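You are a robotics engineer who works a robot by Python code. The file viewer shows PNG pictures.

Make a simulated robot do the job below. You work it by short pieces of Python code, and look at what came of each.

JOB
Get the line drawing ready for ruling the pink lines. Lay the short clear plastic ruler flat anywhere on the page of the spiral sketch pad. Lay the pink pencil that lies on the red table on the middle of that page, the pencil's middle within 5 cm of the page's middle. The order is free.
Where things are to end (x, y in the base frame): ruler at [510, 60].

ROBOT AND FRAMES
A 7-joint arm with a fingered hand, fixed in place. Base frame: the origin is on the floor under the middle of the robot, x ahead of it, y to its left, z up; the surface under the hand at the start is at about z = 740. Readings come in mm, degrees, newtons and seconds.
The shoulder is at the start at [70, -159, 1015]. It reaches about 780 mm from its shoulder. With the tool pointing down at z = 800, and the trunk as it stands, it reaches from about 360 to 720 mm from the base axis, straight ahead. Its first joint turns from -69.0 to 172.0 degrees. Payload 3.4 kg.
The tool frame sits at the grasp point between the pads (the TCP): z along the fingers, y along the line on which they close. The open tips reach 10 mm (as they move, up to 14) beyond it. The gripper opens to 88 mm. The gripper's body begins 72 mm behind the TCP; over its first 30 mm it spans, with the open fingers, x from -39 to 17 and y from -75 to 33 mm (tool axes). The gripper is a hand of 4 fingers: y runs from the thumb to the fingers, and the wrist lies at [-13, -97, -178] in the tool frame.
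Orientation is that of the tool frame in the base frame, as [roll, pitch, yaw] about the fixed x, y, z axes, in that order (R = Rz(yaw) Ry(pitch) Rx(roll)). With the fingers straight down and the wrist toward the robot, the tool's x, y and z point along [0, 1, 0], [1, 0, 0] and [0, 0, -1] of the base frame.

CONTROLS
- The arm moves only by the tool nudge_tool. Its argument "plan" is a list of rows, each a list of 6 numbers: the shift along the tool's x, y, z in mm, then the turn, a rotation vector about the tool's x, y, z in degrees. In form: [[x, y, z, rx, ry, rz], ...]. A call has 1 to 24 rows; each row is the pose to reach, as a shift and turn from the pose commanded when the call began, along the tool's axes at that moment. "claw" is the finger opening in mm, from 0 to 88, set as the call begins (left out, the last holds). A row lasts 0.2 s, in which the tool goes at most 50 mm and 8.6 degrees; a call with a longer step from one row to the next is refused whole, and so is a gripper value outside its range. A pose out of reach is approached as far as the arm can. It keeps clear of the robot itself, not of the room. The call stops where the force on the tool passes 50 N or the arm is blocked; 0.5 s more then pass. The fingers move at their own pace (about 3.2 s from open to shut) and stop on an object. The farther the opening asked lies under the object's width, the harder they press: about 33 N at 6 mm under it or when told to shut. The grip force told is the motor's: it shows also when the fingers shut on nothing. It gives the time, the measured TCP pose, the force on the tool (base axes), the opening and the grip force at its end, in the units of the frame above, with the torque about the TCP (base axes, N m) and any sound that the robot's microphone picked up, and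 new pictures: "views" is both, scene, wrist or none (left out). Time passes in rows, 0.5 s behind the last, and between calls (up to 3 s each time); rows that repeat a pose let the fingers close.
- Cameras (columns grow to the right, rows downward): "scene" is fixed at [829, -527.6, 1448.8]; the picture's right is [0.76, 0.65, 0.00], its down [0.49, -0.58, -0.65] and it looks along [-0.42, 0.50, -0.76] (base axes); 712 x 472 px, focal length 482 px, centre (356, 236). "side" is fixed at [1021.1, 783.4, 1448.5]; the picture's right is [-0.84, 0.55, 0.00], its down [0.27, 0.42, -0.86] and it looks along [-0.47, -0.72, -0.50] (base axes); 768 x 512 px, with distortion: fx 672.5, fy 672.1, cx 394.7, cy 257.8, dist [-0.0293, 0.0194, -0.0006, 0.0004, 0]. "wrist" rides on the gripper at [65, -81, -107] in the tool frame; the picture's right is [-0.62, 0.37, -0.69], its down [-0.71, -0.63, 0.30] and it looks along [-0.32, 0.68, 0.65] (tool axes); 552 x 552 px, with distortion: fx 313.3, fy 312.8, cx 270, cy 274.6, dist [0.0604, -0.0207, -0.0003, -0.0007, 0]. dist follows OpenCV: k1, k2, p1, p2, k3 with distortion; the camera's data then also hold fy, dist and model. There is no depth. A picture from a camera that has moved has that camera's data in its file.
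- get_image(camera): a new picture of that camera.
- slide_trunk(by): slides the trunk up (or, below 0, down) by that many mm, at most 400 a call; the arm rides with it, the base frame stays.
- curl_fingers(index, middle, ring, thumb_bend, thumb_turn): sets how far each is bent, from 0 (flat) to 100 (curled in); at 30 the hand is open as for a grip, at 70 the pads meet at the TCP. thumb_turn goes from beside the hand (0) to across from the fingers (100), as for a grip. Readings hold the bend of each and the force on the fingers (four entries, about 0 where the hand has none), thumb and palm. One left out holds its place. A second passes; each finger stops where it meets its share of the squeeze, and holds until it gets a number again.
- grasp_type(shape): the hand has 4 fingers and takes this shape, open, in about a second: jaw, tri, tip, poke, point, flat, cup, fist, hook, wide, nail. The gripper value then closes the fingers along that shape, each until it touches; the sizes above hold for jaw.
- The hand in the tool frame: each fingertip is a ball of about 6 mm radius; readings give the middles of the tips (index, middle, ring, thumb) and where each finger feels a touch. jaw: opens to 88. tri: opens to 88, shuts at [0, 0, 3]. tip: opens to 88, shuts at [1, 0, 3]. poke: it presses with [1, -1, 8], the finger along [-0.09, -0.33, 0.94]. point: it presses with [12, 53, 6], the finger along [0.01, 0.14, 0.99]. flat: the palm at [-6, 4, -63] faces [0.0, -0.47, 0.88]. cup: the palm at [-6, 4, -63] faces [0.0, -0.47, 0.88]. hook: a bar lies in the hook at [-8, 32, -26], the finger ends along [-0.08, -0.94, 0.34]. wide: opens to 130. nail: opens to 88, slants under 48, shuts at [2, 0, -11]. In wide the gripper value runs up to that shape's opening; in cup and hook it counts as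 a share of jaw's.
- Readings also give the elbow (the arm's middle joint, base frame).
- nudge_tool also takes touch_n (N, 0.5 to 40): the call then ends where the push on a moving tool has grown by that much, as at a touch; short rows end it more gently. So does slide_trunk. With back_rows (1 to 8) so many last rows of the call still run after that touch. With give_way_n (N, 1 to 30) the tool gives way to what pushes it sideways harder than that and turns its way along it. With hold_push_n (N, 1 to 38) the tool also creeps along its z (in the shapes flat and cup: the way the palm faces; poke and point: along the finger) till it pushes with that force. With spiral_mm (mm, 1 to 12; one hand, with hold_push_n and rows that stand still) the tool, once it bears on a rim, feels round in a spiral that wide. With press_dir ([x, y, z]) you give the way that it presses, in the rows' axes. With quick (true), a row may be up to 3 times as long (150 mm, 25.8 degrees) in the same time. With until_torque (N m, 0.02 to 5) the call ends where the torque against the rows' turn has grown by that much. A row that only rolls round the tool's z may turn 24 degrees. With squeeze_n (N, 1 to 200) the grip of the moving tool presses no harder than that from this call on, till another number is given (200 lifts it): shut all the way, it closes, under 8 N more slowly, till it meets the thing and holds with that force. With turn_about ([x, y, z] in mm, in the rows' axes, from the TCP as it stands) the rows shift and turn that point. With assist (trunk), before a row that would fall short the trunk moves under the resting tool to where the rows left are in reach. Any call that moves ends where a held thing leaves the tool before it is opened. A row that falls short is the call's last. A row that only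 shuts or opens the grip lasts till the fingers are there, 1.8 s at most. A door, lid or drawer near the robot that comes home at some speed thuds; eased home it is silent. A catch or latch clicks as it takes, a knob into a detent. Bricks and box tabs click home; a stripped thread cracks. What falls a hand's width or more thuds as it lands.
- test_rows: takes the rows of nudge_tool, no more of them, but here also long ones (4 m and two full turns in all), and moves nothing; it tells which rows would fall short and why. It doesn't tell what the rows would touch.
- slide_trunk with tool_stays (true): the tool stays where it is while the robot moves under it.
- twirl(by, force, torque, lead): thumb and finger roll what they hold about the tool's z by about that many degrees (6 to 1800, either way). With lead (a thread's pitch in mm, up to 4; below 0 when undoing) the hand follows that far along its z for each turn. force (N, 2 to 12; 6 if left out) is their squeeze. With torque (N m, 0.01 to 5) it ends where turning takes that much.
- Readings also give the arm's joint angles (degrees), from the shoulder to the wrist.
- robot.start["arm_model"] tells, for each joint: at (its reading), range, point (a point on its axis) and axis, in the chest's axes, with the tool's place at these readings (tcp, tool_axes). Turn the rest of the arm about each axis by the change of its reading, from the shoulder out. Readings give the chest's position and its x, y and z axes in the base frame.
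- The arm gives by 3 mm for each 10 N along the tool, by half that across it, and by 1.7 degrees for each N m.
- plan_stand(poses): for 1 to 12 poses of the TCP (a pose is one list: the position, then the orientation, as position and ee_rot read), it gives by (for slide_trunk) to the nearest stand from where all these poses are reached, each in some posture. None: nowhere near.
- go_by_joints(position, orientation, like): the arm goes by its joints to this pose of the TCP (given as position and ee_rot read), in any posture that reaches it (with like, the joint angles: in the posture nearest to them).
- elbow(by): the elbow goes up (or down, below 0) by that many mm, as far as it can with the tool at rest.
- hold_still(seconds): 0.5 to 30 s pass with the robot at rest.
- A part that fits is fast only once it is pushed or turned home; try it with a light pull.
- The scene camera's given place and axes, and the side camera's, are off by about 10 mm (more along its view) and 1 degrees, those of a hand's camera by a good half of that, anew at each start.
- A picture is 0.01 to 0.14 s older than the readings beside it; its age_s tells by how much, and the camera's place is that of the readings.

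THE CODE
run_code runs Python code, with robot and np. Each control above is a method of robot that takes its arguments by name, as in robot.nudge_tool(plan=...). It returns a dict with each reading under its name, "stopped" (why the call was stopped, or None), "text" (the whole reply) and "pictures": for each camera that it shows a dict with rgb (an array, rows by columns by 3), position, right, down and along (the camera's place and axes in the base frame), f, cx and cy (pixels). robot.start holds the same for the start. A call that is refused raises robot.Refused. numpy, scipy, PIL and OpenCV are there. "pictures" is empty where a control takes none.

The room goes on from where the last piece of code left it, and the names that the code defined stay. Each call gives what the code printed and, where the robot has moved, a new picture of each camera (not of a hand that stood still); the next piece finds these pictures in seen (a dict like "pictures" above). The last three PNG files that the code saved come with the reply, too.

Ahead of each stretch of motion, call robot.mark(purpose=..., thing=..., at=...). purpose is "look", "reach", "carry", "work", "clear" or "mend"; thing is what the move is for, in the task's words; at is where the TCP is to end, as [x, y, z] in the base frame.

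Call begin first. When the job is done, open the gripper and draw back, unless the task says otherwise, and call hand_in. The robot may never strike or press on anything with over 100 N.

Request:
begin()

```text
The code runs in /workdir/runs/start0.
t: 0.0
position: [545.7, 55.9, 953.4]
ee_rot: [-179.9, -0.1, 90.0]
wrist_force: [0.1, -0.1, 0.1]
moment: [0.04, -0.01, -0.01]
grip_width: 87.7
grasp_force: 0.1
shape: jaw
bend: [30.0, 30.0, 30.0, 30.0, 97.0]
finger forces: [0.0, 0.0, 0.0, 0.0, 0.0, 0.0]
fingertips: [[5.0, 49.2, 2.8], [-9.2, 49.6, 2.2], [-23.7, 49.4, -0.3], [-0.1, -49.3, 1.1]]
joint angles: [140.2, 6.3, 47.7, 90.0, 107.1, 50.4, -107.6]
elbow: [264.4, -166.2, 1217.7]
trunk travel left (down, up): [-637.0, 203.0]
chest position: [0.8, 0.2, 1014.2]
chest axes: [[1.0, 0.0, -0.0007], [0.0, 1.0, 0.0005], [0.0007, -0.0005, 1.0]]
at 0 s; pictures: scene, wrist, side
```

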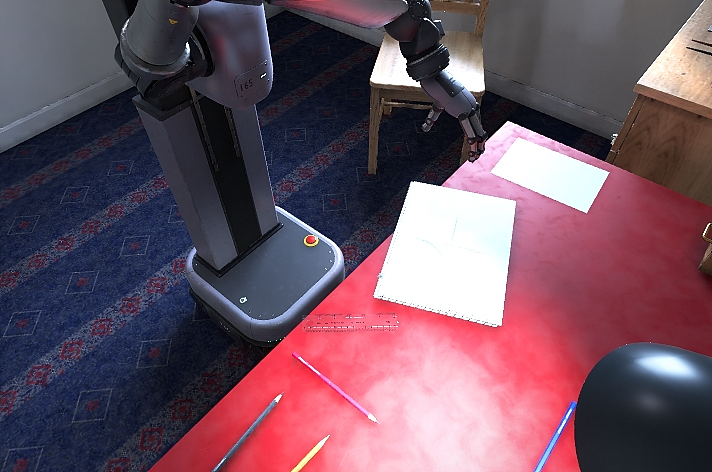

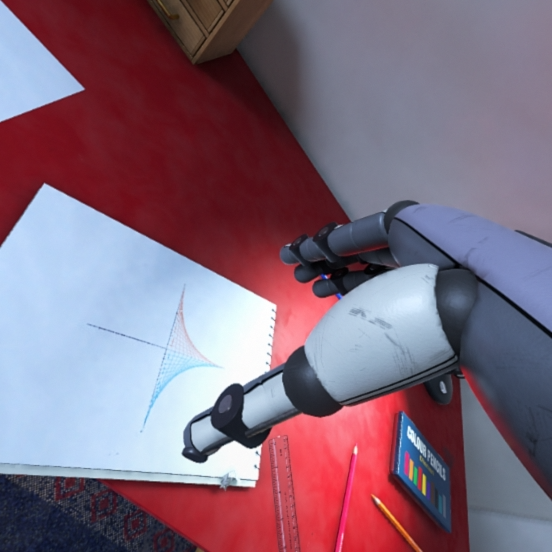

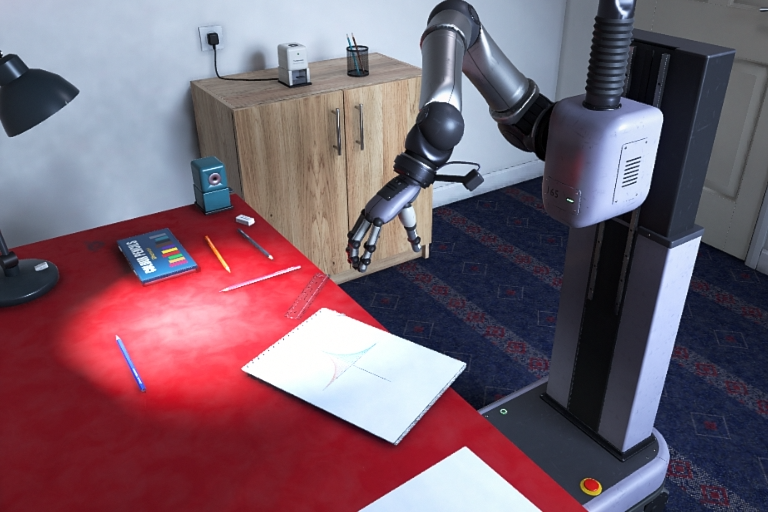

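```python
import cv2, json
from PIL import Image
s=robot.start
print(s.keys())
for k,v in s.items():
    if k not in('pictures','text'): print(k,v)
P0=s['pictures']
for c,p in P0.items():
    print(c,{k:v for k,v in p.items() if k!='rgb'})
    Image.fromarray(p['rgb']).save(f'{c}0.png')
def crop(p,x0,y0,x1,y1,k,name):
    im=Image.fromarray(p['rgb'][y0:y1,x0:x1]).resize(((x1-x0)*k,(y1-y0)*k),Image.BICUBIC); im.save(name)
crop(P0['scene'],270,280,430,440,6,'a.png')
crop(P0['side'],200,240,360,340,7,'b.png')
crop(P0['wrist'],200,400,420,552,5,'c.png')
```

```text
dict_keys(['stopped', 'text', 't', 'position', 'ee_rot', 'wrist_force', 'moment', 'grip_width', 'grasp_force', 'shape', 'bend', 'finger forces', 'fingertips', 'joint angles', 'elbow', 'trunk travel left (down, up)', 'chest position', 'chest axes', 'pictures', 'arm_model'])
stopped None
t 0.0
position [545.7, 55.9, 953.4]
ee_rot [-179.9, -0.1, 90.0]
wrist_force [0.1, -0.1, 0.1]
moment [0.04, -0.01, -0.01]
grip_width 87.7
grasp_force 0.1
shape jaw
bend [30.0, 30.0, 30.0, 30.0, 97.0]
finger forces [0.0, 0.0, 0.0, 0.0, 0.0, 0.0]
fingertips [[5.0, 49.2, 2.8], [-9.2, 49.6, 2.2], [-23.7, 49.4, -0.3], [-0.1, -49.3, 1.1]]
joint angles [140.2, 6.3, 47.7, 90.0, 107.1, 50.4, -107.6]
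elbow [264.4, -166.2, 1217.7]
trunk travel left (down, up) [-637.0, 203.0]
chest position [0.8, 0.2, 1014.2]
chest axes [[1.0, 0.0, -0.0007], [0.0, 1.0, 0.0005], [0.0007, -0.0005, 1.0]]
arm_model {'at': [140.19, 6.29, 47.72, 90.0, 107.15, 50.41, -107.57], 'range': [[-66.0, 170.0], [-23.0, 147.0], [-147.0, 147.0], [2.0, 144.0], [-164.0, 164.0], [-115.0, 115.0], [-172.0, 172.0]], 'point': [[69.3, -91.6, 0.4], [69.3, -158.2, 0.4], [122.6, -167.4, 64.5], [263.4, -167.8, 203.6], [334.8, -102.1, 191.0], [447.9, 44.0, 117.7], [481.0, 44.0, 73.8]], 'axis': [[0.0, -1.0, 0.0005], [0.7686, -0.0003, -0.6397], [0.6359, -0.1092, 0.764], [-0.5215, 0.669, 0.5296], [0.5689, 0.7352, -0.3684], [-0.7614, 0.3016, -0.5739], [0.6021, 0.0007, -0.7984]], 'slides': [False, False, False, False, False, False, False], 'tcp': [544.8, 56.7, -60.1], 'tool_axes': [[-0.0007, 1.0, 0.0004], [1.0, 0.0007, 0.0004], [0.0004, 0.0004, -1.0]]}
scene {'position': array([ 829. , -527.6, 1448.8]), 'right': array([0.7598, 0.6502, 0.    ]), 'down': array([ 0.4928, -0.5758, -0.6523]), 'along': array([-0.4241,  0.4956, -0.7579]), 'f': 481.7, 'cx': 356.0, 'cy': 236.0, 'age_s': 0.093}
wrist {'position': array([ 464.1,  120.1, 1060.1]), 'right': array([ 0.371 , -0.6196,  0.6917]), 'down': array([-0.6301, -0.7151, -0.3026]), 'along': array([ 0.6822, -0.3235, -0.6558]), 'f': 313.3, 'cx': 270.0, 'cy': 274.6, 'fy': 312.8, 'dist': array([ 0.0604, -0.0207, -0.0003, -0.0007,  0.    ]), 'model': 'radial', 'age_s': 0.043}
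side {'position': array([1021.1,  783.4, 1448.5]), 'right': array([-0.8374,  0.5466,  0.    ]), 'down': array([ 0.2745,  0.4204, -0.8648]), 'along': array([-0.4727, -0.7242, -0.5021]), 'f': 672.5, 'cx': 394.7, 'cy': 257.8, 'fy': 672.1, 'dist': array([-0.0293,  0.0194, -0.0006,  0.0004,  0.    ]), 'model': 'radial', 'age_s': 0.042}
at 0 s; pictures: a.png, b.png, c.png
```

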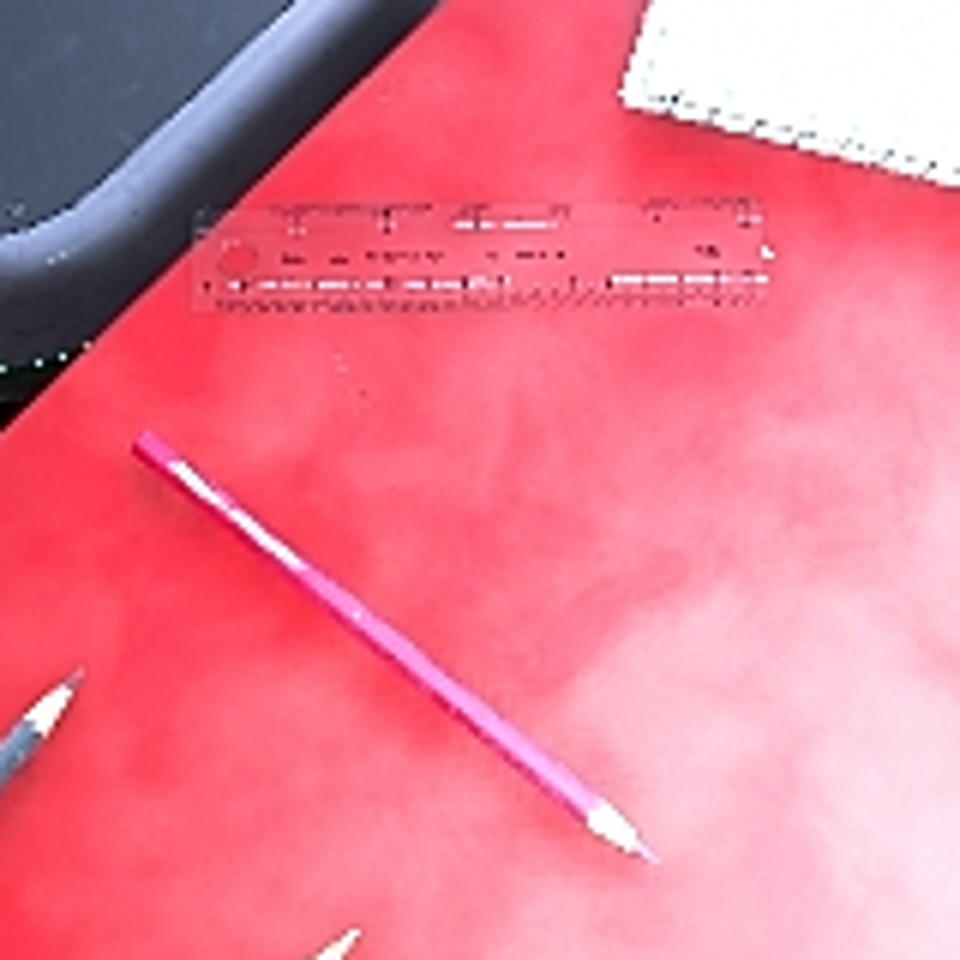

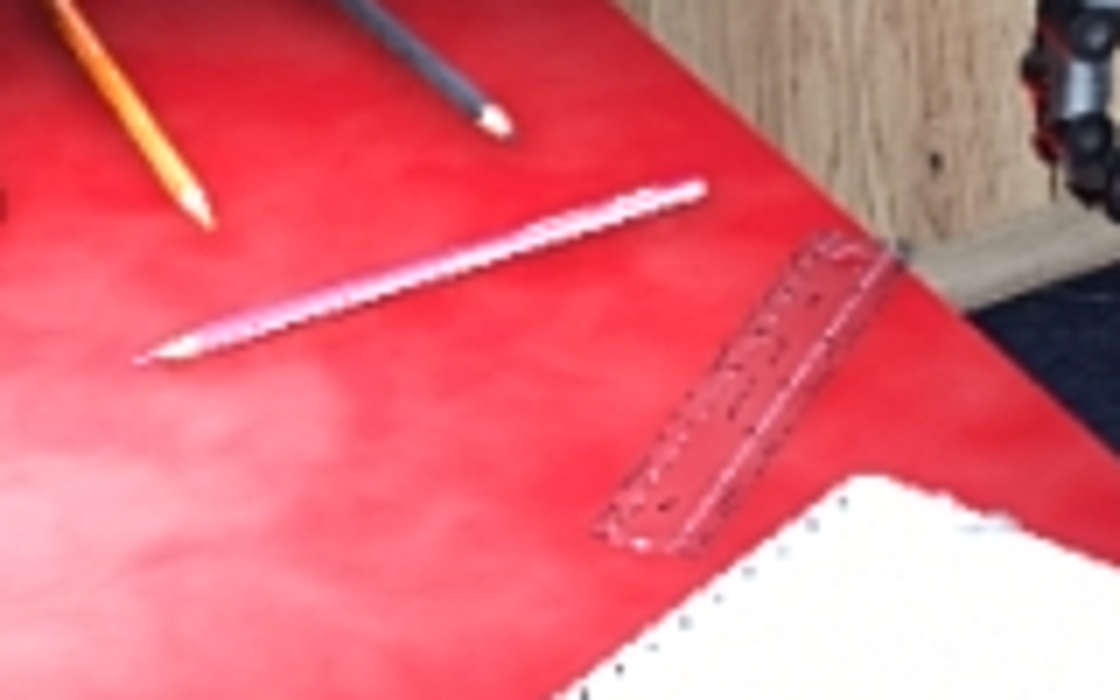

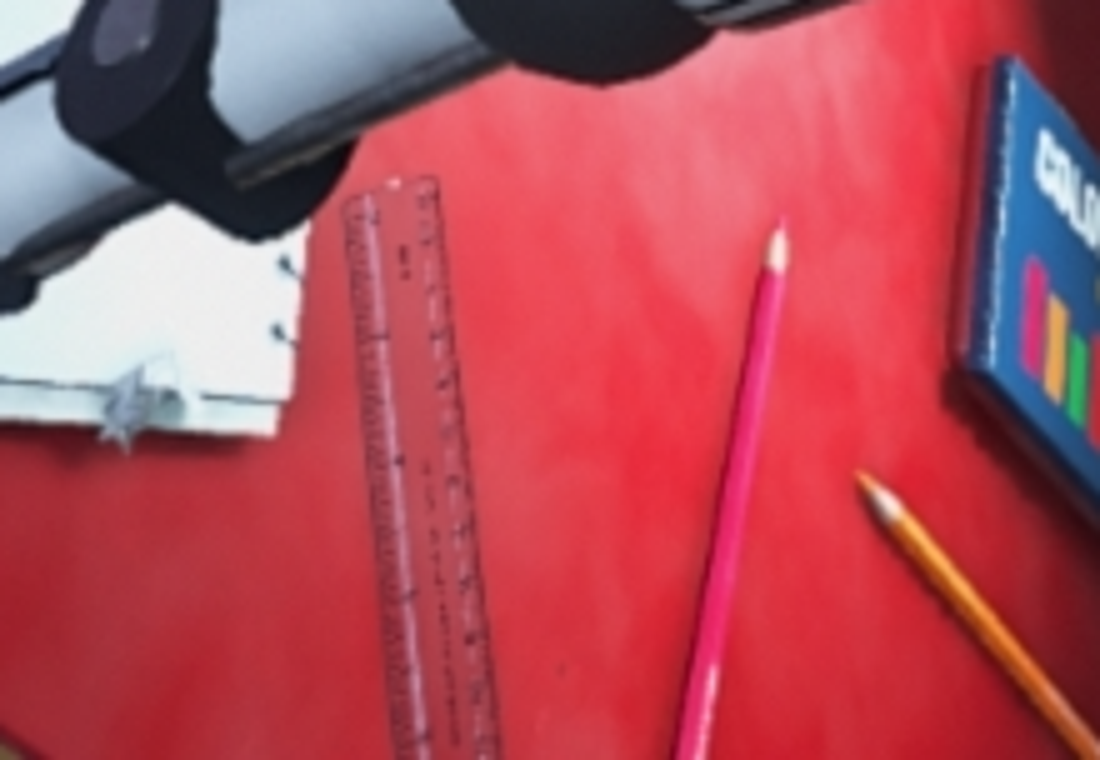

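```python
crop(P0['scene'],360,170,530,340,6,'a.png')
crop(P0['side'],230,295,480,455,5,'b.png')
crop(P0['wrist'],0,170,300,510,3,'c.png')
```

```text
at 0 s; pictures: a.png, b.png, c.png
```

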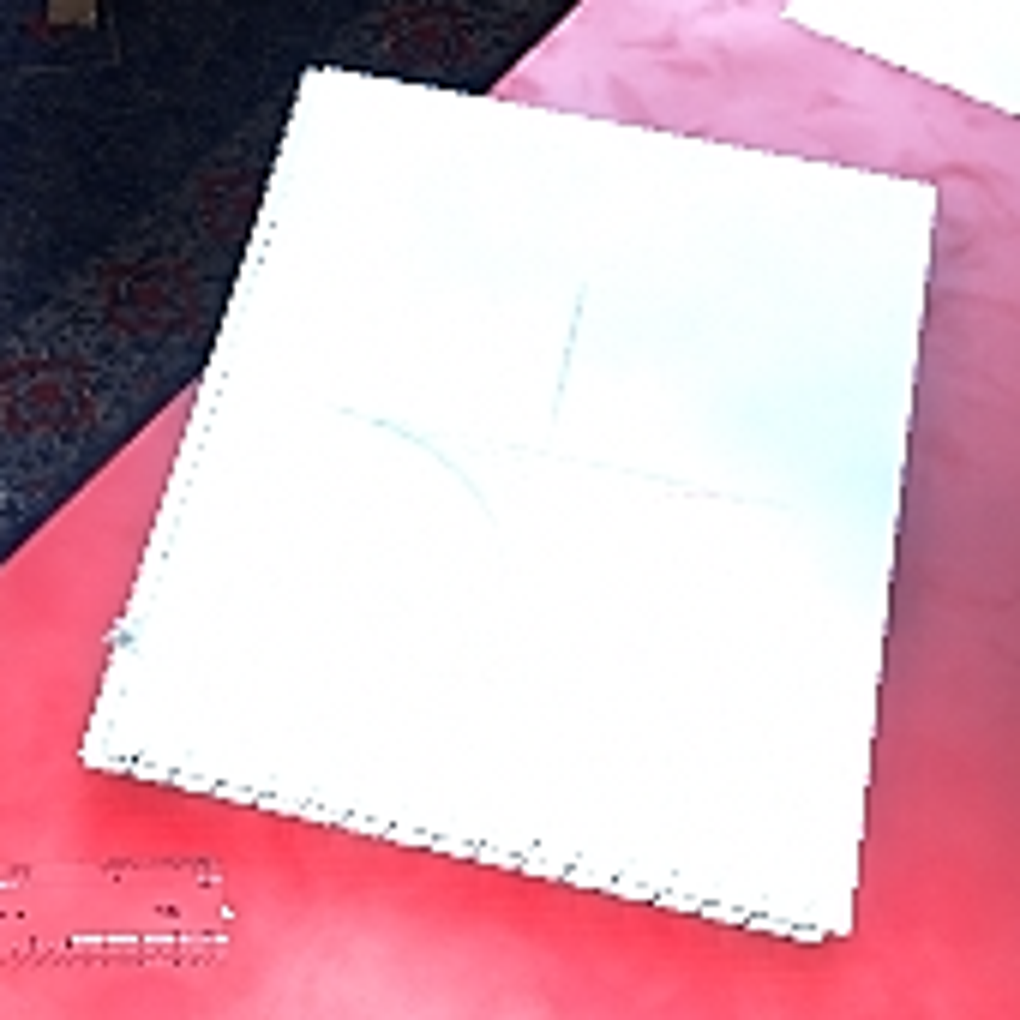

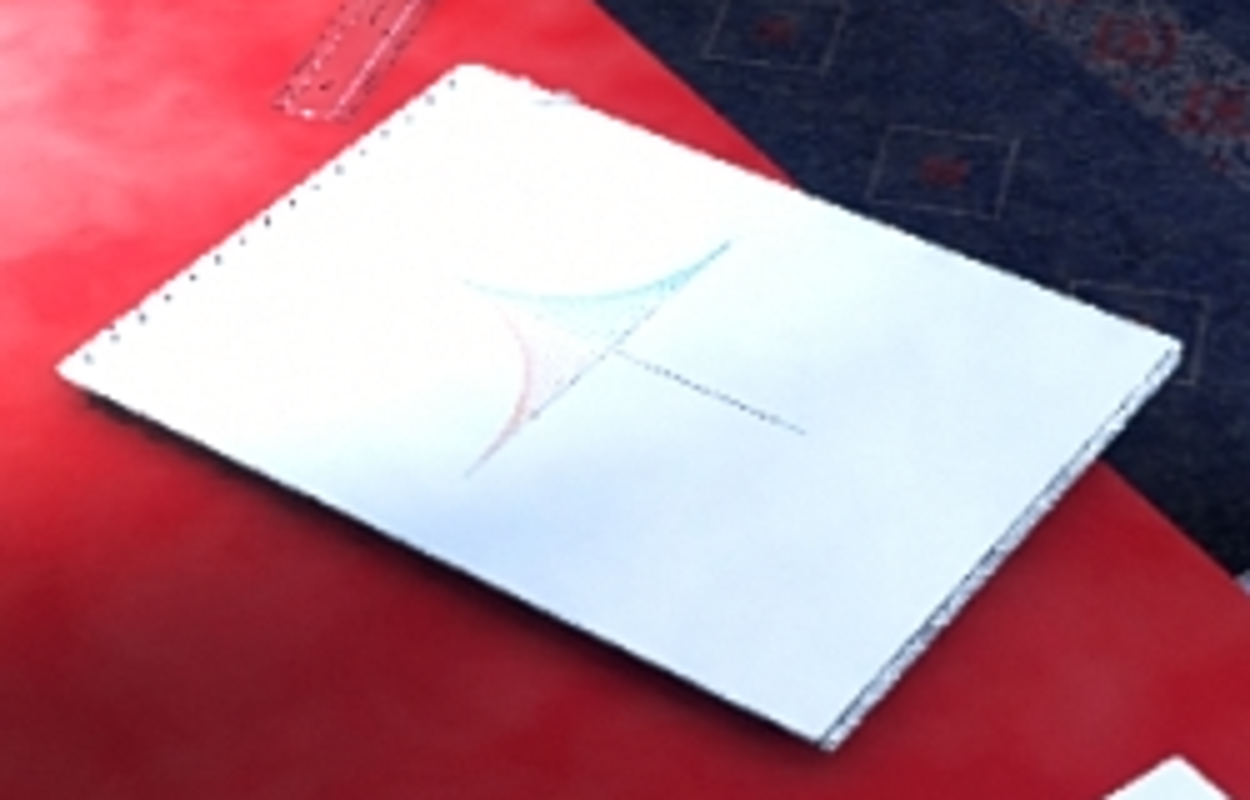

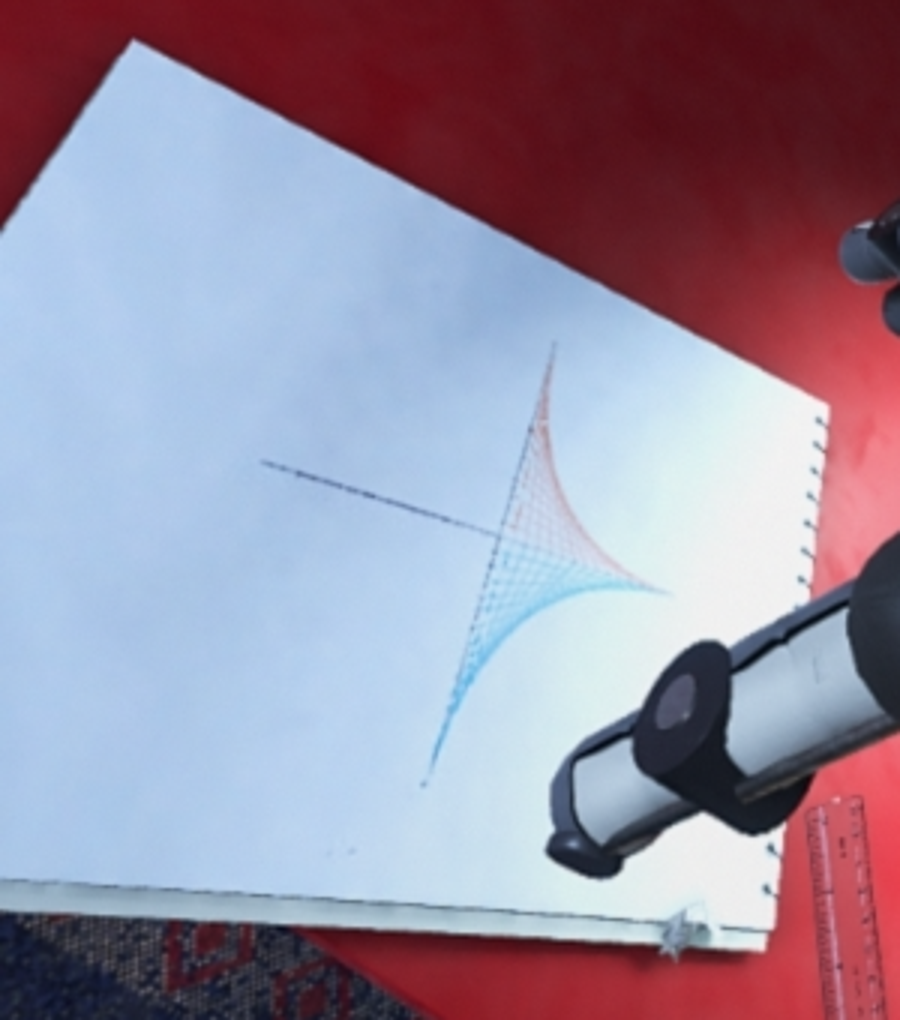

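```python
from scipy.spatial.transform import Rotation as Rot
from scipy.optimize import least_squares
def KD(p):
    K=np.array([[p['f'],0,p['cx']],[0,p.get('fy',p['f']),p['cy']],[0,0,1.]])
    return K,np.array(p.get('dist',np.zeros(5)),float)
def camR(p): 
    M=np.array([p['right'],p['down'],p['along']]).T
    U,_,Vt=np.linalg.svd(M); return U@Vt
def ray(p,uv):
    K,D=KD(p); n=cv2.undistortPoints(np.array([[uv]],float),K,D)[0,0]
    d=camR(p)@np.array([n[0],n[1],1]); return np.array(p['position'],float),d/np.linalg.norm(d)
def onz(p,uv,z):
    o,d=ray(p,uv); return o+d*(z-o[2])/d[2]
def proj(p,X):
    K,D=KD(p); Xc=(np.atleast_2d(X)-p['position'])@camR(p)
    return cv2.projectPoints(Xc.astype(float),np.zeros(3),np.zeros(3),K,D)[0][:,0]
def tri(obs):
    A=np.zeros((3,3));b=np.zeros(3)
    for p,uv in obs:
        o,d=ray(p,uv);M=np.eye(3)-np.outer(d,d);A+=M;b+=M@o
    return np.linalg.solve(A,b)
def c(x0,y0,k,u,v): return (x0+u/k-0.5,y0+v/k-0.5)
sA=lambda u,v:c(270,280,6,u,v); dA=lambda u,v:c(200,240,7,u,v); wA=lambda u,v:c(200,400,5,u,v)
sB=lambda u,v:c(360,170,6,u,v); dB=lambda u,v:c(230,295,5,u,v); wB=lambda u,v:c(0,170,3,u,v)
O={
'ptip':dict(scene=sA(660,864),side=dA(132,362),wrist=wA(784,213)),
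'pend':dict(scene=sA(140,441),side=dA(706,187)),
'otip':dict(scene=sA(361,929),side=dA(215,230),wrist=wA(857,471)),
'gtip':dict(scene=sA(85,668),side=dA(519,141)),
'r_far_pad':dict(scene=sA(765,200),side=dA(698,558),wrist=wA(342,196)),
'r_far_pen':dict(scene=sA(771,303),side=dA(588,536),wrist=wA(437,173)),
'r_near_pad':dict(scene=sA(195,207),side=dA(918,247)),
'r_near_pen':dict(scene=sA(192,311),side=dA(818,229)),
'padA':dict(scene=sB(853,925),side=dB(55,369),wrist=wB(830,405)),
'padB':dict(scene=sB(938,186),side=dB(822,741),wrist=wB(134,38)),
'padC':dict(scene=sB(320,66),side=dB(1177,340)),
'padD':dict(scene=sB(98,762),side=dB(458,66),wrist=wB(775,930)),
'cross':dict(side=dB(615,350),wrist=wB(499,536)),
'axis_end':dict(scene=sB(584,283),side=dB(806,433),wrist=wB(261,461)),
'blue_end':dict(side=dB(733,240),wrist=wB(423,787)),
'red_end':dict(side=dB(466,477),wrist=wB(555,342)),
'sheet':dict(scene=(587,212.5),wrist=(84,90)),
'sheet2':dict(scene=sB(781,14),side=dB(1178,756)),
}
np.set_printoptions(precision=1,suppress=True)
for k,o in O.items():
    X=tri([(P0[c_],uv) for c_,uv in o.items()])
    print(k,X,[ (c_,onz(P0[c_],uv,742)[:2]) for c_,uv in o.items()])
```

```text
ptip [ 698.8 -319.8  739.9] [('scene', array([ 692.6, -315.8])), ('side', array([ 711.5, -314. ])), ('wrist', array([ 692.7, -319.6]))]
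pend [ 525.4 -320.4  739.9] [('scene', array([ 517.4, -319. ])), ('side', array([ 536.7, -312.5]))]
otip [ 652.7 -377.6  738.5] [('scene', array([ 648.1, -374.1])), ('side', array([ 666.4, -368.2])), ('wrist', array([ 645.9, -376.1]))]
gtip [ 560.5 -373.6  740.8] [('scene', array([ 551.6, -372.1])), ('side', array([ 571.5, -367.1]))]
r_far_pad [ 606.7 -153.   737.1] [('scene', array([ 598.7, -151.1])), ('side', array([ 621.7, -144.6])), ('wrist', array([ 601.9, -148.4]))]
r_far_pen [ 627.4 -178.4  737.6] [('scene', array([ 620. , -176.3])), ('side', array([ 641.4, -169.2])), ('wrist', array([ 622.9, -175.4]))]
r_near_pad [ 486.5 -259.5  738.7] [('scene', array([ 477.5, -257.9])), ('side', array([ 500.7, -249. ]))]
r_near_pen [ 507.7 -283.2  738.6] [('scene', array([ 500.3, -282.1])), ('side', array([ 520.1, -273.5]))]
padA [755.3 -64.3 750.7] [('scene', array([744.6, -54. ])), ('side', array([763.7, -72. ])), ('wrist', array([762.4, -71.4]))]
padB [637.2 209.5 753. ] [('scene', array([621.5, 223. ])), ('side', array([643.4, 202.6])), ('wrist', array([646.3, 215.4]))]
padC [440.5 119.4 750.1] [('scene', array([424. , 133.6])), ('side', array([447.3, 116.3]))]
padD [ 561.1 -154.3  744.7] [('scene', array([ 550.5, -148.8])), ('side', array([ 571.3, -155.7])), ('wrist', array([ 559.9, -155.5]))]
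cross [604.2  22.1 741.5] [('side', array([605.2,  19.3])), ('wrist', array([601.9,  24.7]))]
axis_end [568.5  95.3 750. ] [('scene', array([553.8, 104.9])), ('side', array([575.1,  88.4])), ('wrist', array([572.1,  97.9]))]
blue_end [534.5 -12.4 734.2] [('side', array([541.5, -10. ])), ('wrist', array([529.2,  -4.6]))]
red_end [675.6  52.7 743.6] [('side', array([675.6,  47.9])), ('wrist', array([674.5,  54.6]))]
sheet [749.4 271.5 755.8] [('scene', array([747.4, 285.7])), ('wrist', array([763.7, 279.6]))]
sheet2 [547.4 258.8 740.9] [('scene', array([535.2, 265.3])), ('side', array([562.2, 262.5]))]
at 0 s; pictures: none, as the robot has not moved
```

```python
from PIL import ImageDraw
def Rof(r): return Rot.from_euler('xyz',r['ee_rot'],degrees=True).as_matrix()
def tipsW(r): return np.array(r['position'])+np.array(r['fingertips'])@Rof(r).T
def cropm(p,x0,y0,x1,y1,k,name,pts=None,lines=None):
    im=Image.fromarray(p['rgb'][y0:y1,x0:x1]).resize(((x1-x0)*k,(y1-y0)*k),Image.BICUBIC)
    d=ImageDraw.Draw(im)
    f=lambda q:((q[0]+.5-x0)*k,(q[1]+.5-y0)*k)
    if pts is not None:
        for q in proj(p,pts):
            u,v=f(q); d.ellipse([u-4,v-4,u+4,v+4],outline=(0,255,0),width=2)
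    for L in (lines or []):
        d.line([f(q) for q in proj(p,L)],fill=(255,255,0),width=1)
    im.save(name)
T=tipsW(s)
cropm(P0['scene'],400,80,510,180,9,'a.png',T)
cropm(P0['side'],330,190,440,290,9,'b.png',T)
cropm(P0['wrist'],160,220,400,480,4,'c.png',T)
```

```text
at 0 s; pictures: a.png, b.png, c.png
```

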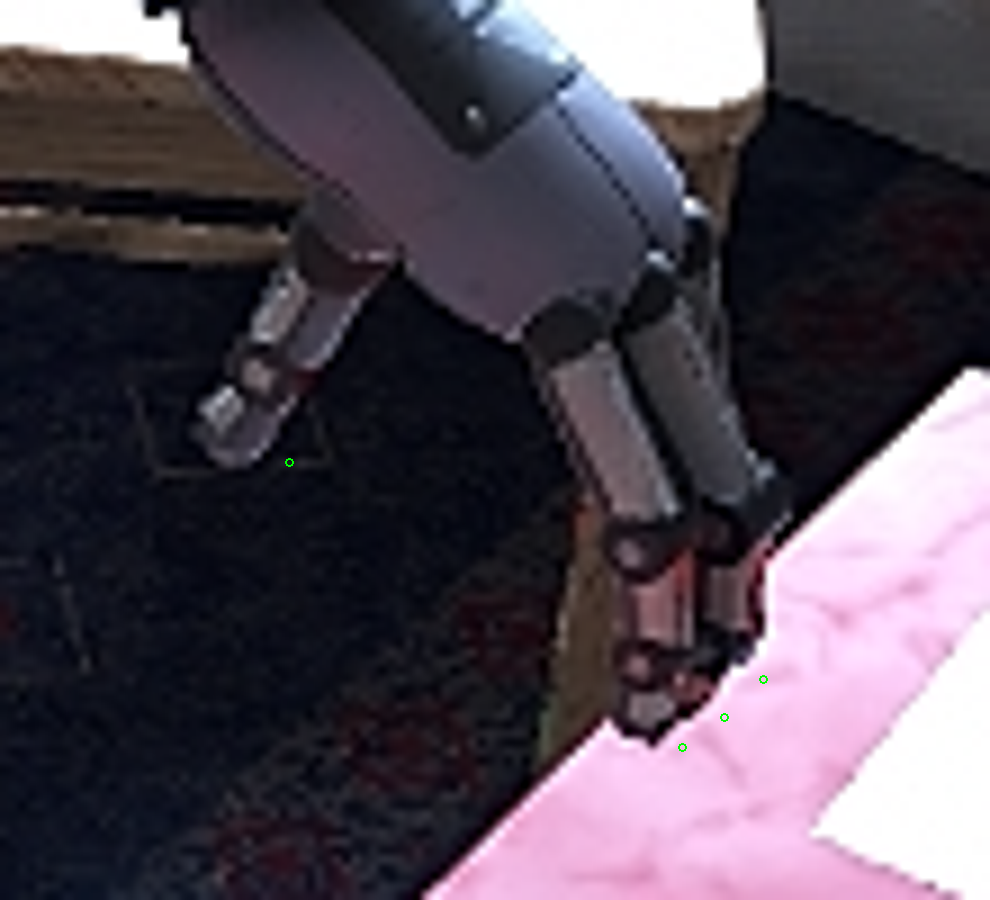

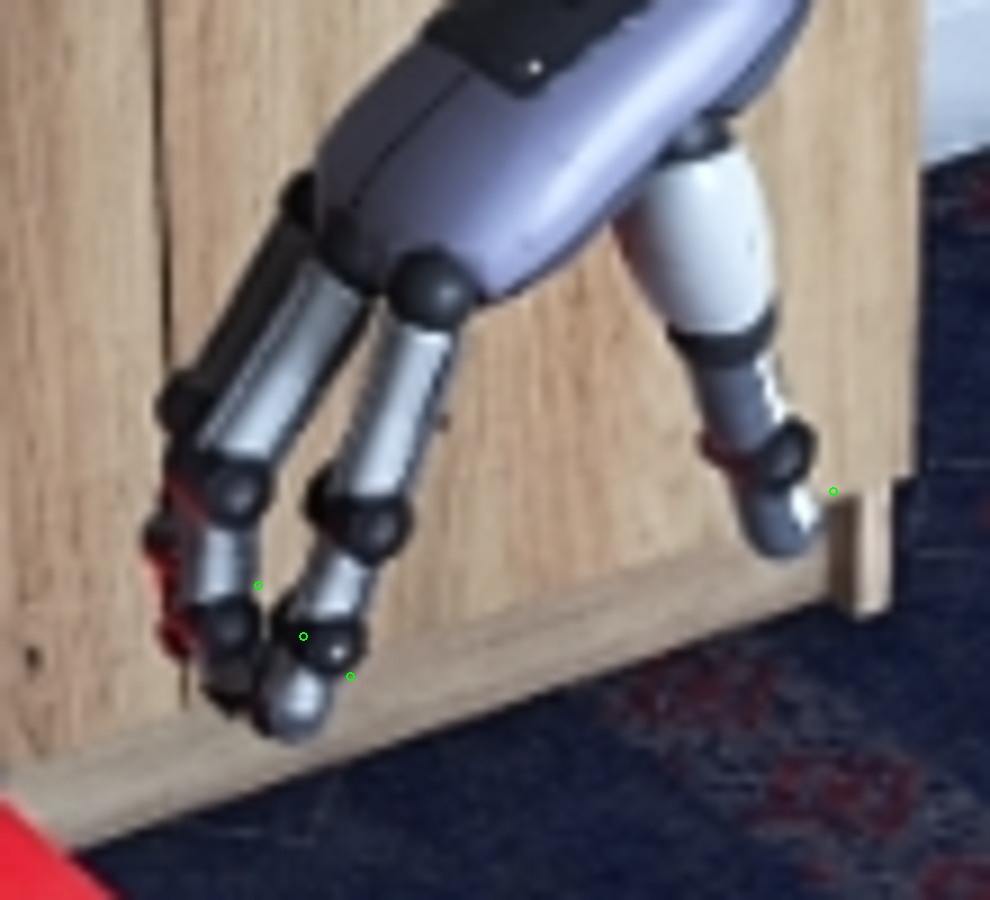

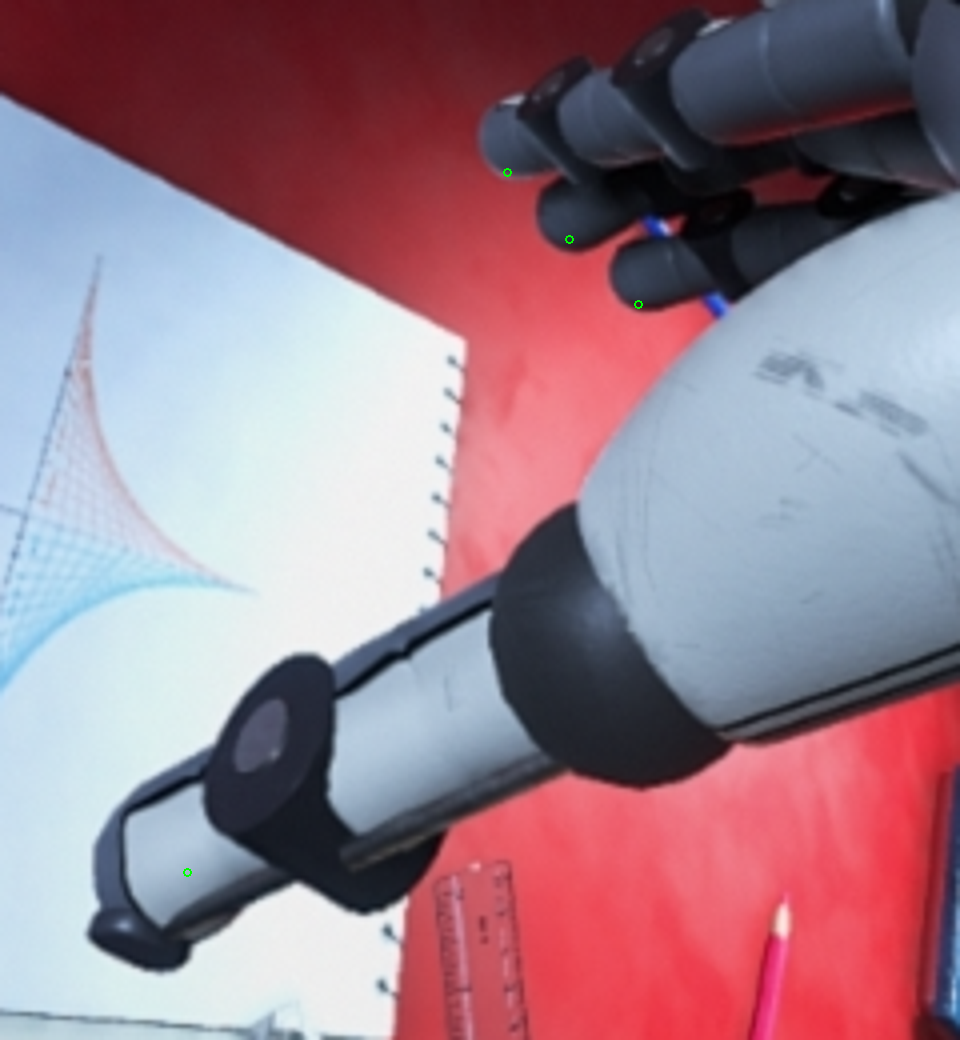

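```python
def adj(p,x):
    q=dict(p); R=camR(p); R2=R@Rot.from_rotvec(np.radians(x[3:])).as_matrix()
    q['position']=np.array(p['position'])+R@x[:3]; q['right'],q['down'],q['along']=R2.T; return q
sC=lambda u,v:c(400,80,9,u,v); dC=lambda u,v:c(330,190,9,u,v); wC=lambda u,v:c(160,220,4,u,v)
# known-point observations: (cam, picture, X, uv, sigma)
KN=[('scene',P0['scene'],T[3],sC(238,437),1.0),('scene',P0['scene'],T[2],sC(648,715),1.0),
('side',P0['side'],T[3],dC(781,522),.7),('side',P0['side'],T[0],dC(292,705),.7),('side',P0['side'],T[1],dC(238,675),1.0),
('wrist',P0['wrist'],T[0],wC(517,139),1.5),('wrist',P0['wrist'],T[1],wC(575,213),1.5),('wrist',P0['wrist'],T[2],wC(647,274),1.5),('wrist',P0['wrist'],T[3],wC(170,868),4)]
OB=[(k,c_,P0[c_],uv,0.6) for k,o in O.items() for c_,uv in o.items()]
ZC={'ptip':('t',3.6),'pend':('t',3.6),'otip':('t',3.6),'gtip':('t',3.6),'sheet':('t',0.3),'sheet2':('t',0.3)}
for k in O:
    if k.startswith('r_'): ZC[k]=('t',1)
    if k.startswith('pad') or k in('cross','axis_end','blue_end','red_end'): ZC[k]=('p',0)
CI={'scene':0,'side':6,'wrist':12}
def BA(tz=(740,5),verbose=True):
    names=sorted({o[0] for o in OB})
    X0=[]
    for n in names:
        o=[o for o in OB if o[0]==n][0]; X0.append(onz(o[2],o[3],742))
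    x0=np.r_[np.zeros(18),740,750,np.ravel(X0)]
    def res(x,det=False):
        r=[];Xs=dict(zip(names,x[20:].reshape(-1,3)));D=[]
        for n,c_,p,uv,sg in OB:
            e=proj(adj(p,x[CI[c_]:CI[c_]+6]),Xs[n])[0]-uv; r+=list(e/sg);D.append((n,c_,e))
        for c_,p,X,uv,sg in KN:
            e=proj(adj(p,x[CI[c_]:CI[c_]+6]),X)[0]-uv; r+=list(e/sg);D.append(('tip',c_,e))
        for n,(w,h) in ZC.items():
            if n in Xs: r.append((Xs[n][2]-h-(x[18] if w=='t' else x[19]))/0.5)
        r+=list(x[:18]/np.array([7,7,12,.7,.7,.7]*2+[4,4,6,.4,.4,.4]))
        r.append((x[18]-tz[0])/tz[1])
        return D if det else np.array(r)
    S=least_squares(res,x0,loss='soft_l1',f_scale=2)
    x=S.x; sd=np.sqrt(np.diag(np.linalg.inv(S.jac.T@S.jac)))
    if verbose:
        print('cams',x[:18].reshape(3,6).round(2).tolist(),'table',x[18],sd[18],'pad',x[19])
        for n,X,e in zip(names,x[20:].reshape(-1,3),sd[20:].reshape(-1,3)): print(n,X,e)
        print([(n,c_,e) for n,c_,e in res(x,True) if np.linalg.norm(e)>1])
    return x,dict(zip(names,x[20:].reshape(-1,3)))
xc,W=BA()
```

```text
cams [[2.77, -2.65, 5.2, -0.32, 0.23, 1.28], [-3.1, 0.91, 7.33, 0.35, 0.73, 0.25], [-0.34, 4.71, 5.33, 0.13, -0.04, -0.54]] table 740.211312037145 1.8528152742796231 pad 750.6452962157329
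axis_end [567.3  93.2 750.7] [0.9 0.9 1.7]
blue_end [527.8  -5.5 750.3] [1.  1.1 1.8]
cross [596.3  23.6 750.7] [1.  1.  1.8]
gtip [ 551.4 -370.2  743.9] [2.2 3.4 1.9]
otip [ 647.  -373.7  743.7] [2.2 3.4 1.9]
padA [750.8 -66.8 750.9] [1.8 1.7 1.8]
padB [636.6 205.8 750.8] [1.3 1.4 1.7]
padC [440.9 122.6 750.8] [1.6 1.6 1.8]
padD [ 558.3 -151.2  750.2] [1.3 1.9 1.7]
pend [ 517.9 -316.5  743.8] [2.1 3.1 1.9]
ptip [ 692.7 -317.4  743.8] [2.1 3.1 1.9]
r_far_pad [ 602.8 -151.4  741.1] [1.4 1.9 1.9]
r_far_pen [ 623.1 -177.   741.3] [1.5 2.1 1.9]
r_near_pad [ 479.6 -255.   741.3] [2.  2.8 1.9]
r_near_pen [ 500.7 -279.1  741.3] [2.  2.9 1.9]
red_end [665.7  52.5 750.7] [1.3 1.1 1.8]
sheet [758.2 273.2 740.4] [2.2 2.2 1.9]
sheet2 [549.5 258.3 740.5] [1.6 1.9 1.9]
[('blue_end', 'side', array([ 1.6, -0.9])), ('tip', 'wrist', array([-0. ,  1.3])), ('tip', 'wrist', array([ 0.8, -4.4]))]
at 0 s; pictures: none, as the robot has not moved
```

```python
def Ryaw(y): return Rot.from_euler('xyz',[180,0,y],degrees=True).as_matrix()
def rows_for(r,poses):
    p0=np.array(r['position']);R0=Rof(r);out=[]
    for p,R in poses:
        out.append([float(v) for v in np.r_[R0.T@(np.array(p)-p0),np.degrees(Rot.from_matrix(R0.T@R).as_rotvec())]])
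    return out
for name,ps in dict(
  ruler=[([551.5,-215.6,800],40),([551.5,-215.6,742],40),([551.5,-215.6,800],40),([510,60,800],113),([510,60,752],113)],
  penA=[([605,-317,800],180),([605,-317,735],180),([605,-317,800],180),([597,28,800],113),([597,28,745],113)],
  penB=[([605,-317,800],0),([605,-317,735],0),([605,-317,800],0),([597,28,800],100),([597,28,745],100)]).items():
    print(name,robot.test_rows(plan=rows_for(s,[(p,Ryaw(y)) for p,y in ps]))['text'])
    print(robot.plan_stand(poses=[list(p)+[180,0,y] for p,y in ps])['text'])
cs=adj(P0['scene'],xc[:6]);cd=adj(P0['side'],xc[6:12])
print('table edge',onz(cs,sA(440,0),740),onz(cs,sA(0,432),740),onz(cs,sB(580,0),740))
```

```text
ruler every row is in reach
fingertips at the last pose, as now bent (base frame): [[553.0, 84.0, 751.0], [560.0, 71.0, 750.0], [565.0, 58.0, 753.0], [464.0, 41.0, 752.0]]
by: 0.0
penA would fall short: row 1, 2, 3, 4 (row 1: joint 7 at its end (1 is at the shoulder); short by 239.0 mm and 53.0 degrees; another posture of the arm reaches the last pose; with assist the robot looks for a place from which the rows are in reach)
fingertips at the last pose, as now bent (base frame): [[640.0, 52.0, 744.0], [647.0, 39.0, 743.0], [652.0, 27.0, 746.0], [551.0, 9.0, 745.0]]
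by: None
penB every row is in reach
fingertips at the last pose, as now bent (base frame): [[644.0, 42.0, 744.0], [648.0, 28.0, 743.0], [650.0, 14.0, 746.0], [548.0, 19.0, 745.0]]
by: -100.0
table edge [ 485.9 -156.2  740. ] [ 485.8 -337.3  740. ] [488.4 220.9 740. ]
at 0 s; pictures: scene, wrist, side
```

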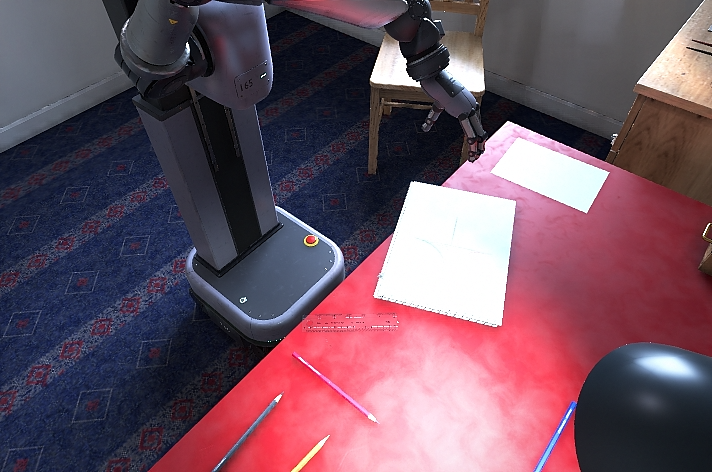

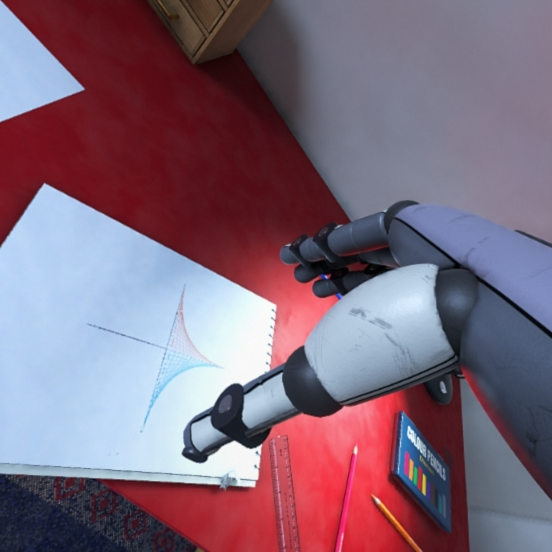

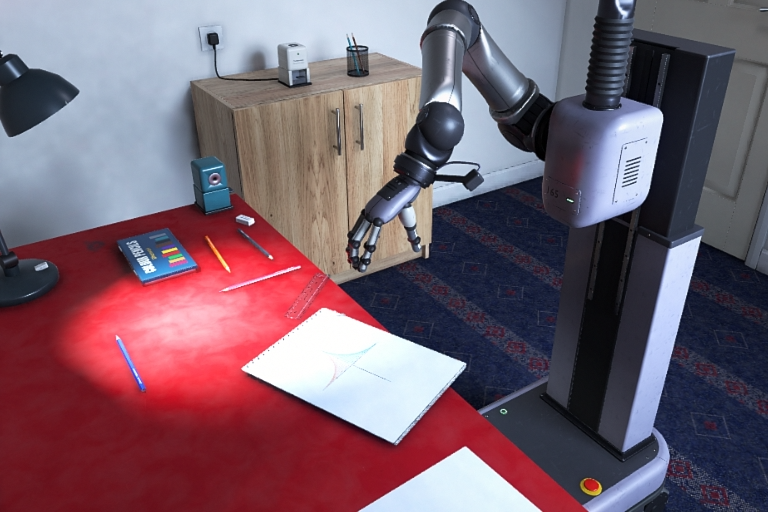

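```python
print('lamp',tri([(cs,(660,420)),(cd,(30,100))]))
def show(r):
    print({k:r[k] for k in ('stopped','t','position','ee_rot','wrist_force','grip_width','grasp_force','finger forces','fingertips','joint angles','elbow') if k in r})
    print('tips',tipsW(r).round(1).tolist())
def smooth(t): return t*t*(3-2*t)
def bez(P,t):
    P=[np.array(p,float) for p in P]
    while len(P)>1: P=[a*(1-t)+b*t for a,b in zip(P[:-1],P[1:])]
    return P[0]
def steps(rows):
    a=np.vstack([np.zeros(6),rows]);d=np.diff(a,axis=0)
    return np.linalg.norm(d[:,:3],axis=1).max(),np.linalg.norm(d[:,3:],axis=1).max()
goal=np.array([550.3,-216.6,785])
robot.mark(purpose='reach',thing='short clear plastic ruler',at=[550.3,-216.6,742])
r=robot.grasp_type(shape='nail'); show(r)
p0=np.array(r['position']);N=13
poses=[(bez([p0,[goal[0],goal[1],880],goal],smooth(t)),Ryaw(90-50*smooth(t))) for t in np.arange(1,N+1)/N]
rows=rows_for(r,poses);print(steps(rows))
r=robot.nudge_tool(plan=rows,claw=44,views='none'); show(r); print(r['text'])
```

```text
lamp [ 913.2 -328.7 1153.1]
{'stopped': None, 't': 0.9, 'position': [545.7, 56.2, 953.7], 'ee_rot': [-179.9, -0.1, 90.0], 'wrist_force': [0.6, 0.6, 0.2], 'grip_width': 88.0, 'grasp_force': 0.0, 'finger forces': [0.1, 0.0, 0.0, 0.0, 0.1, 0.0], 'fingertips': [[1.5, 49.7, 2.4], [-7.7, -3.6, -34.6], [-20.4, -6.3, -43.5], [-0.1, -49.3, 1.1]], 'joint angles': [140.2, 6.3, 47.8, 89.9, 107.2, 50.5, -107.7], 'elbow': [264.4, -166.2, 1217.7]}
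tips [[595.4, 57.7, 951.2], [542.2, 48.4, 988.3], [539.5, 35.7, 997.2], [496.4, 56.1, 952.7]]
(np.float64(44.29944863044053), np.float64(5.757853114866386))
{'stopped': None, 't': 4.5, 'position': [551.5, -215.9, 785.8], 'ee_rot': [-179.9, -0.1, 40.0], 'wrist_force': [0.0, -0.4, -0.3], 'grip_width': 43.4, 'grasp_force': 0.1, 'finger forces': [0.0, 0.0, 0.0, 0.0, 0.0, 0.0], 'fingertips': [[-0.5, 28.3, -10.7], [-7.4, -3.1, -40.0], [-21.5, -6.2, -47.7], [-0.2, -28.5, -10.9]], 'joint angles': [131.3, 18.4, 17.3, 100.0, 87.1, 48.0, -60.4], 'elbow': [290.0, -238.6, 1172.5]}
tips [[569.3, -237.9, 796.4], [543.8, -218.4, 825.8], [531.0, -225.1, 833.5], [533.0, -194.2, 796.7]]
t: 4.5
position: [551.5, -215.9, 785.8]
ee_rot: [-179.9, -0.1, 40.0]
wrist_force: [0.0, -0.4, -0.3]
moment: [0.02, 0.0, 0.02]
grip_width: 43.4
grasp_force: 0.1
shape: nail
bend: [57.0, 93.0, 95.0, 38.0, 100.0]
finger forces: [0.0, 0.0, 0.0, 0.0, 0.0, 0.0]
fingertips: [[-0.5, 28.3, -10.7], [-7.4, -3.1, -40.0], [-21.5, -6.2, -47.7], [-0.2, -28.5, -10.9]]
joint angles: [131.3, 18.4, 17.3, 100.0, 87.1, 48.0, -60.4]
elbow: [290.0, -238.6, 1172.5]
joints allow a turn about the tool's z of: [120.0, -190.0]
trunk travel left (down, up): [-637.0, 203.0]
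chest position: [1.3, -0.8, 1015.6]
chest axes: [[1.0, 0.0, -0.0008], [0.0, 1.0, 0.001], [0.0008, -0.001, 1.0]]
at 5 s; pictures: scene, wrist, side
```

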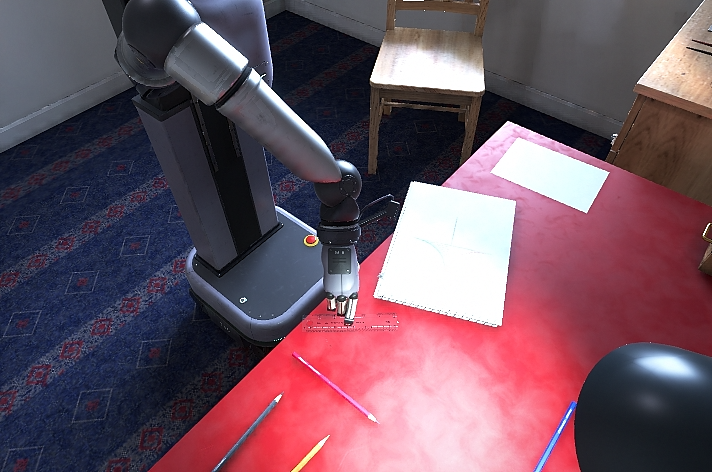

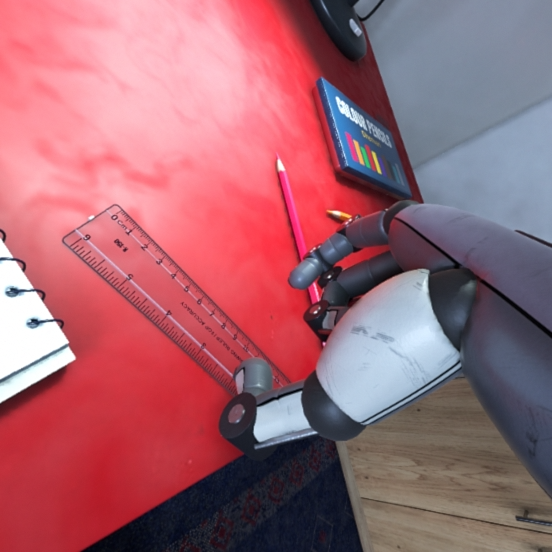

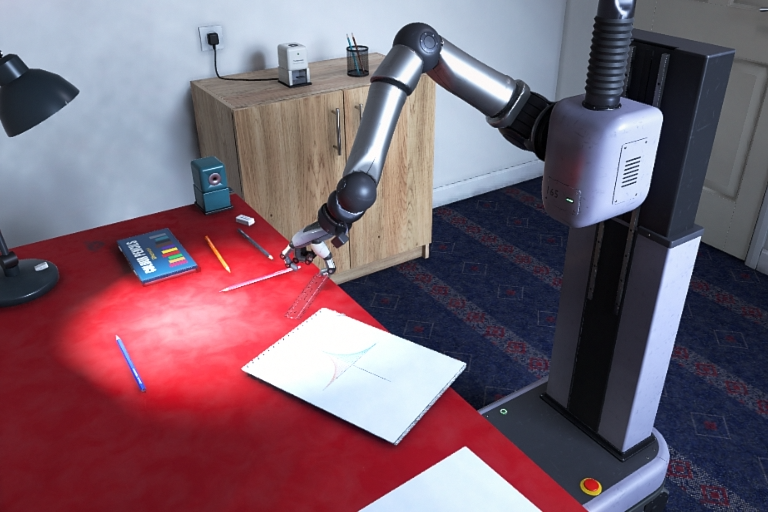

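```python
P1=dict(seen); r1=r; T1=tipsW(r)
cw=adj(P1['wrist'],xc[12:18])
RL=np.array([W[k] for k in('r_far_pad','r_far_pen','r_near_pen','r_near_pad','r_far_pad')])
cropm(cw,40,180,320,420,4,'a.png',np.vstack([T1[[0,3]],W['padD']]),[RL])
cropm(cw,240,140,380,310,6,'b.png',np.vstack([T1[[0,3]],W['ptip'],W['otip']]))
cropm(cd,265,225,355,325,10,'c.png',T1[[0,3]])
```

```text
at 5 s; pictures: a.png, b.png, c.png
```

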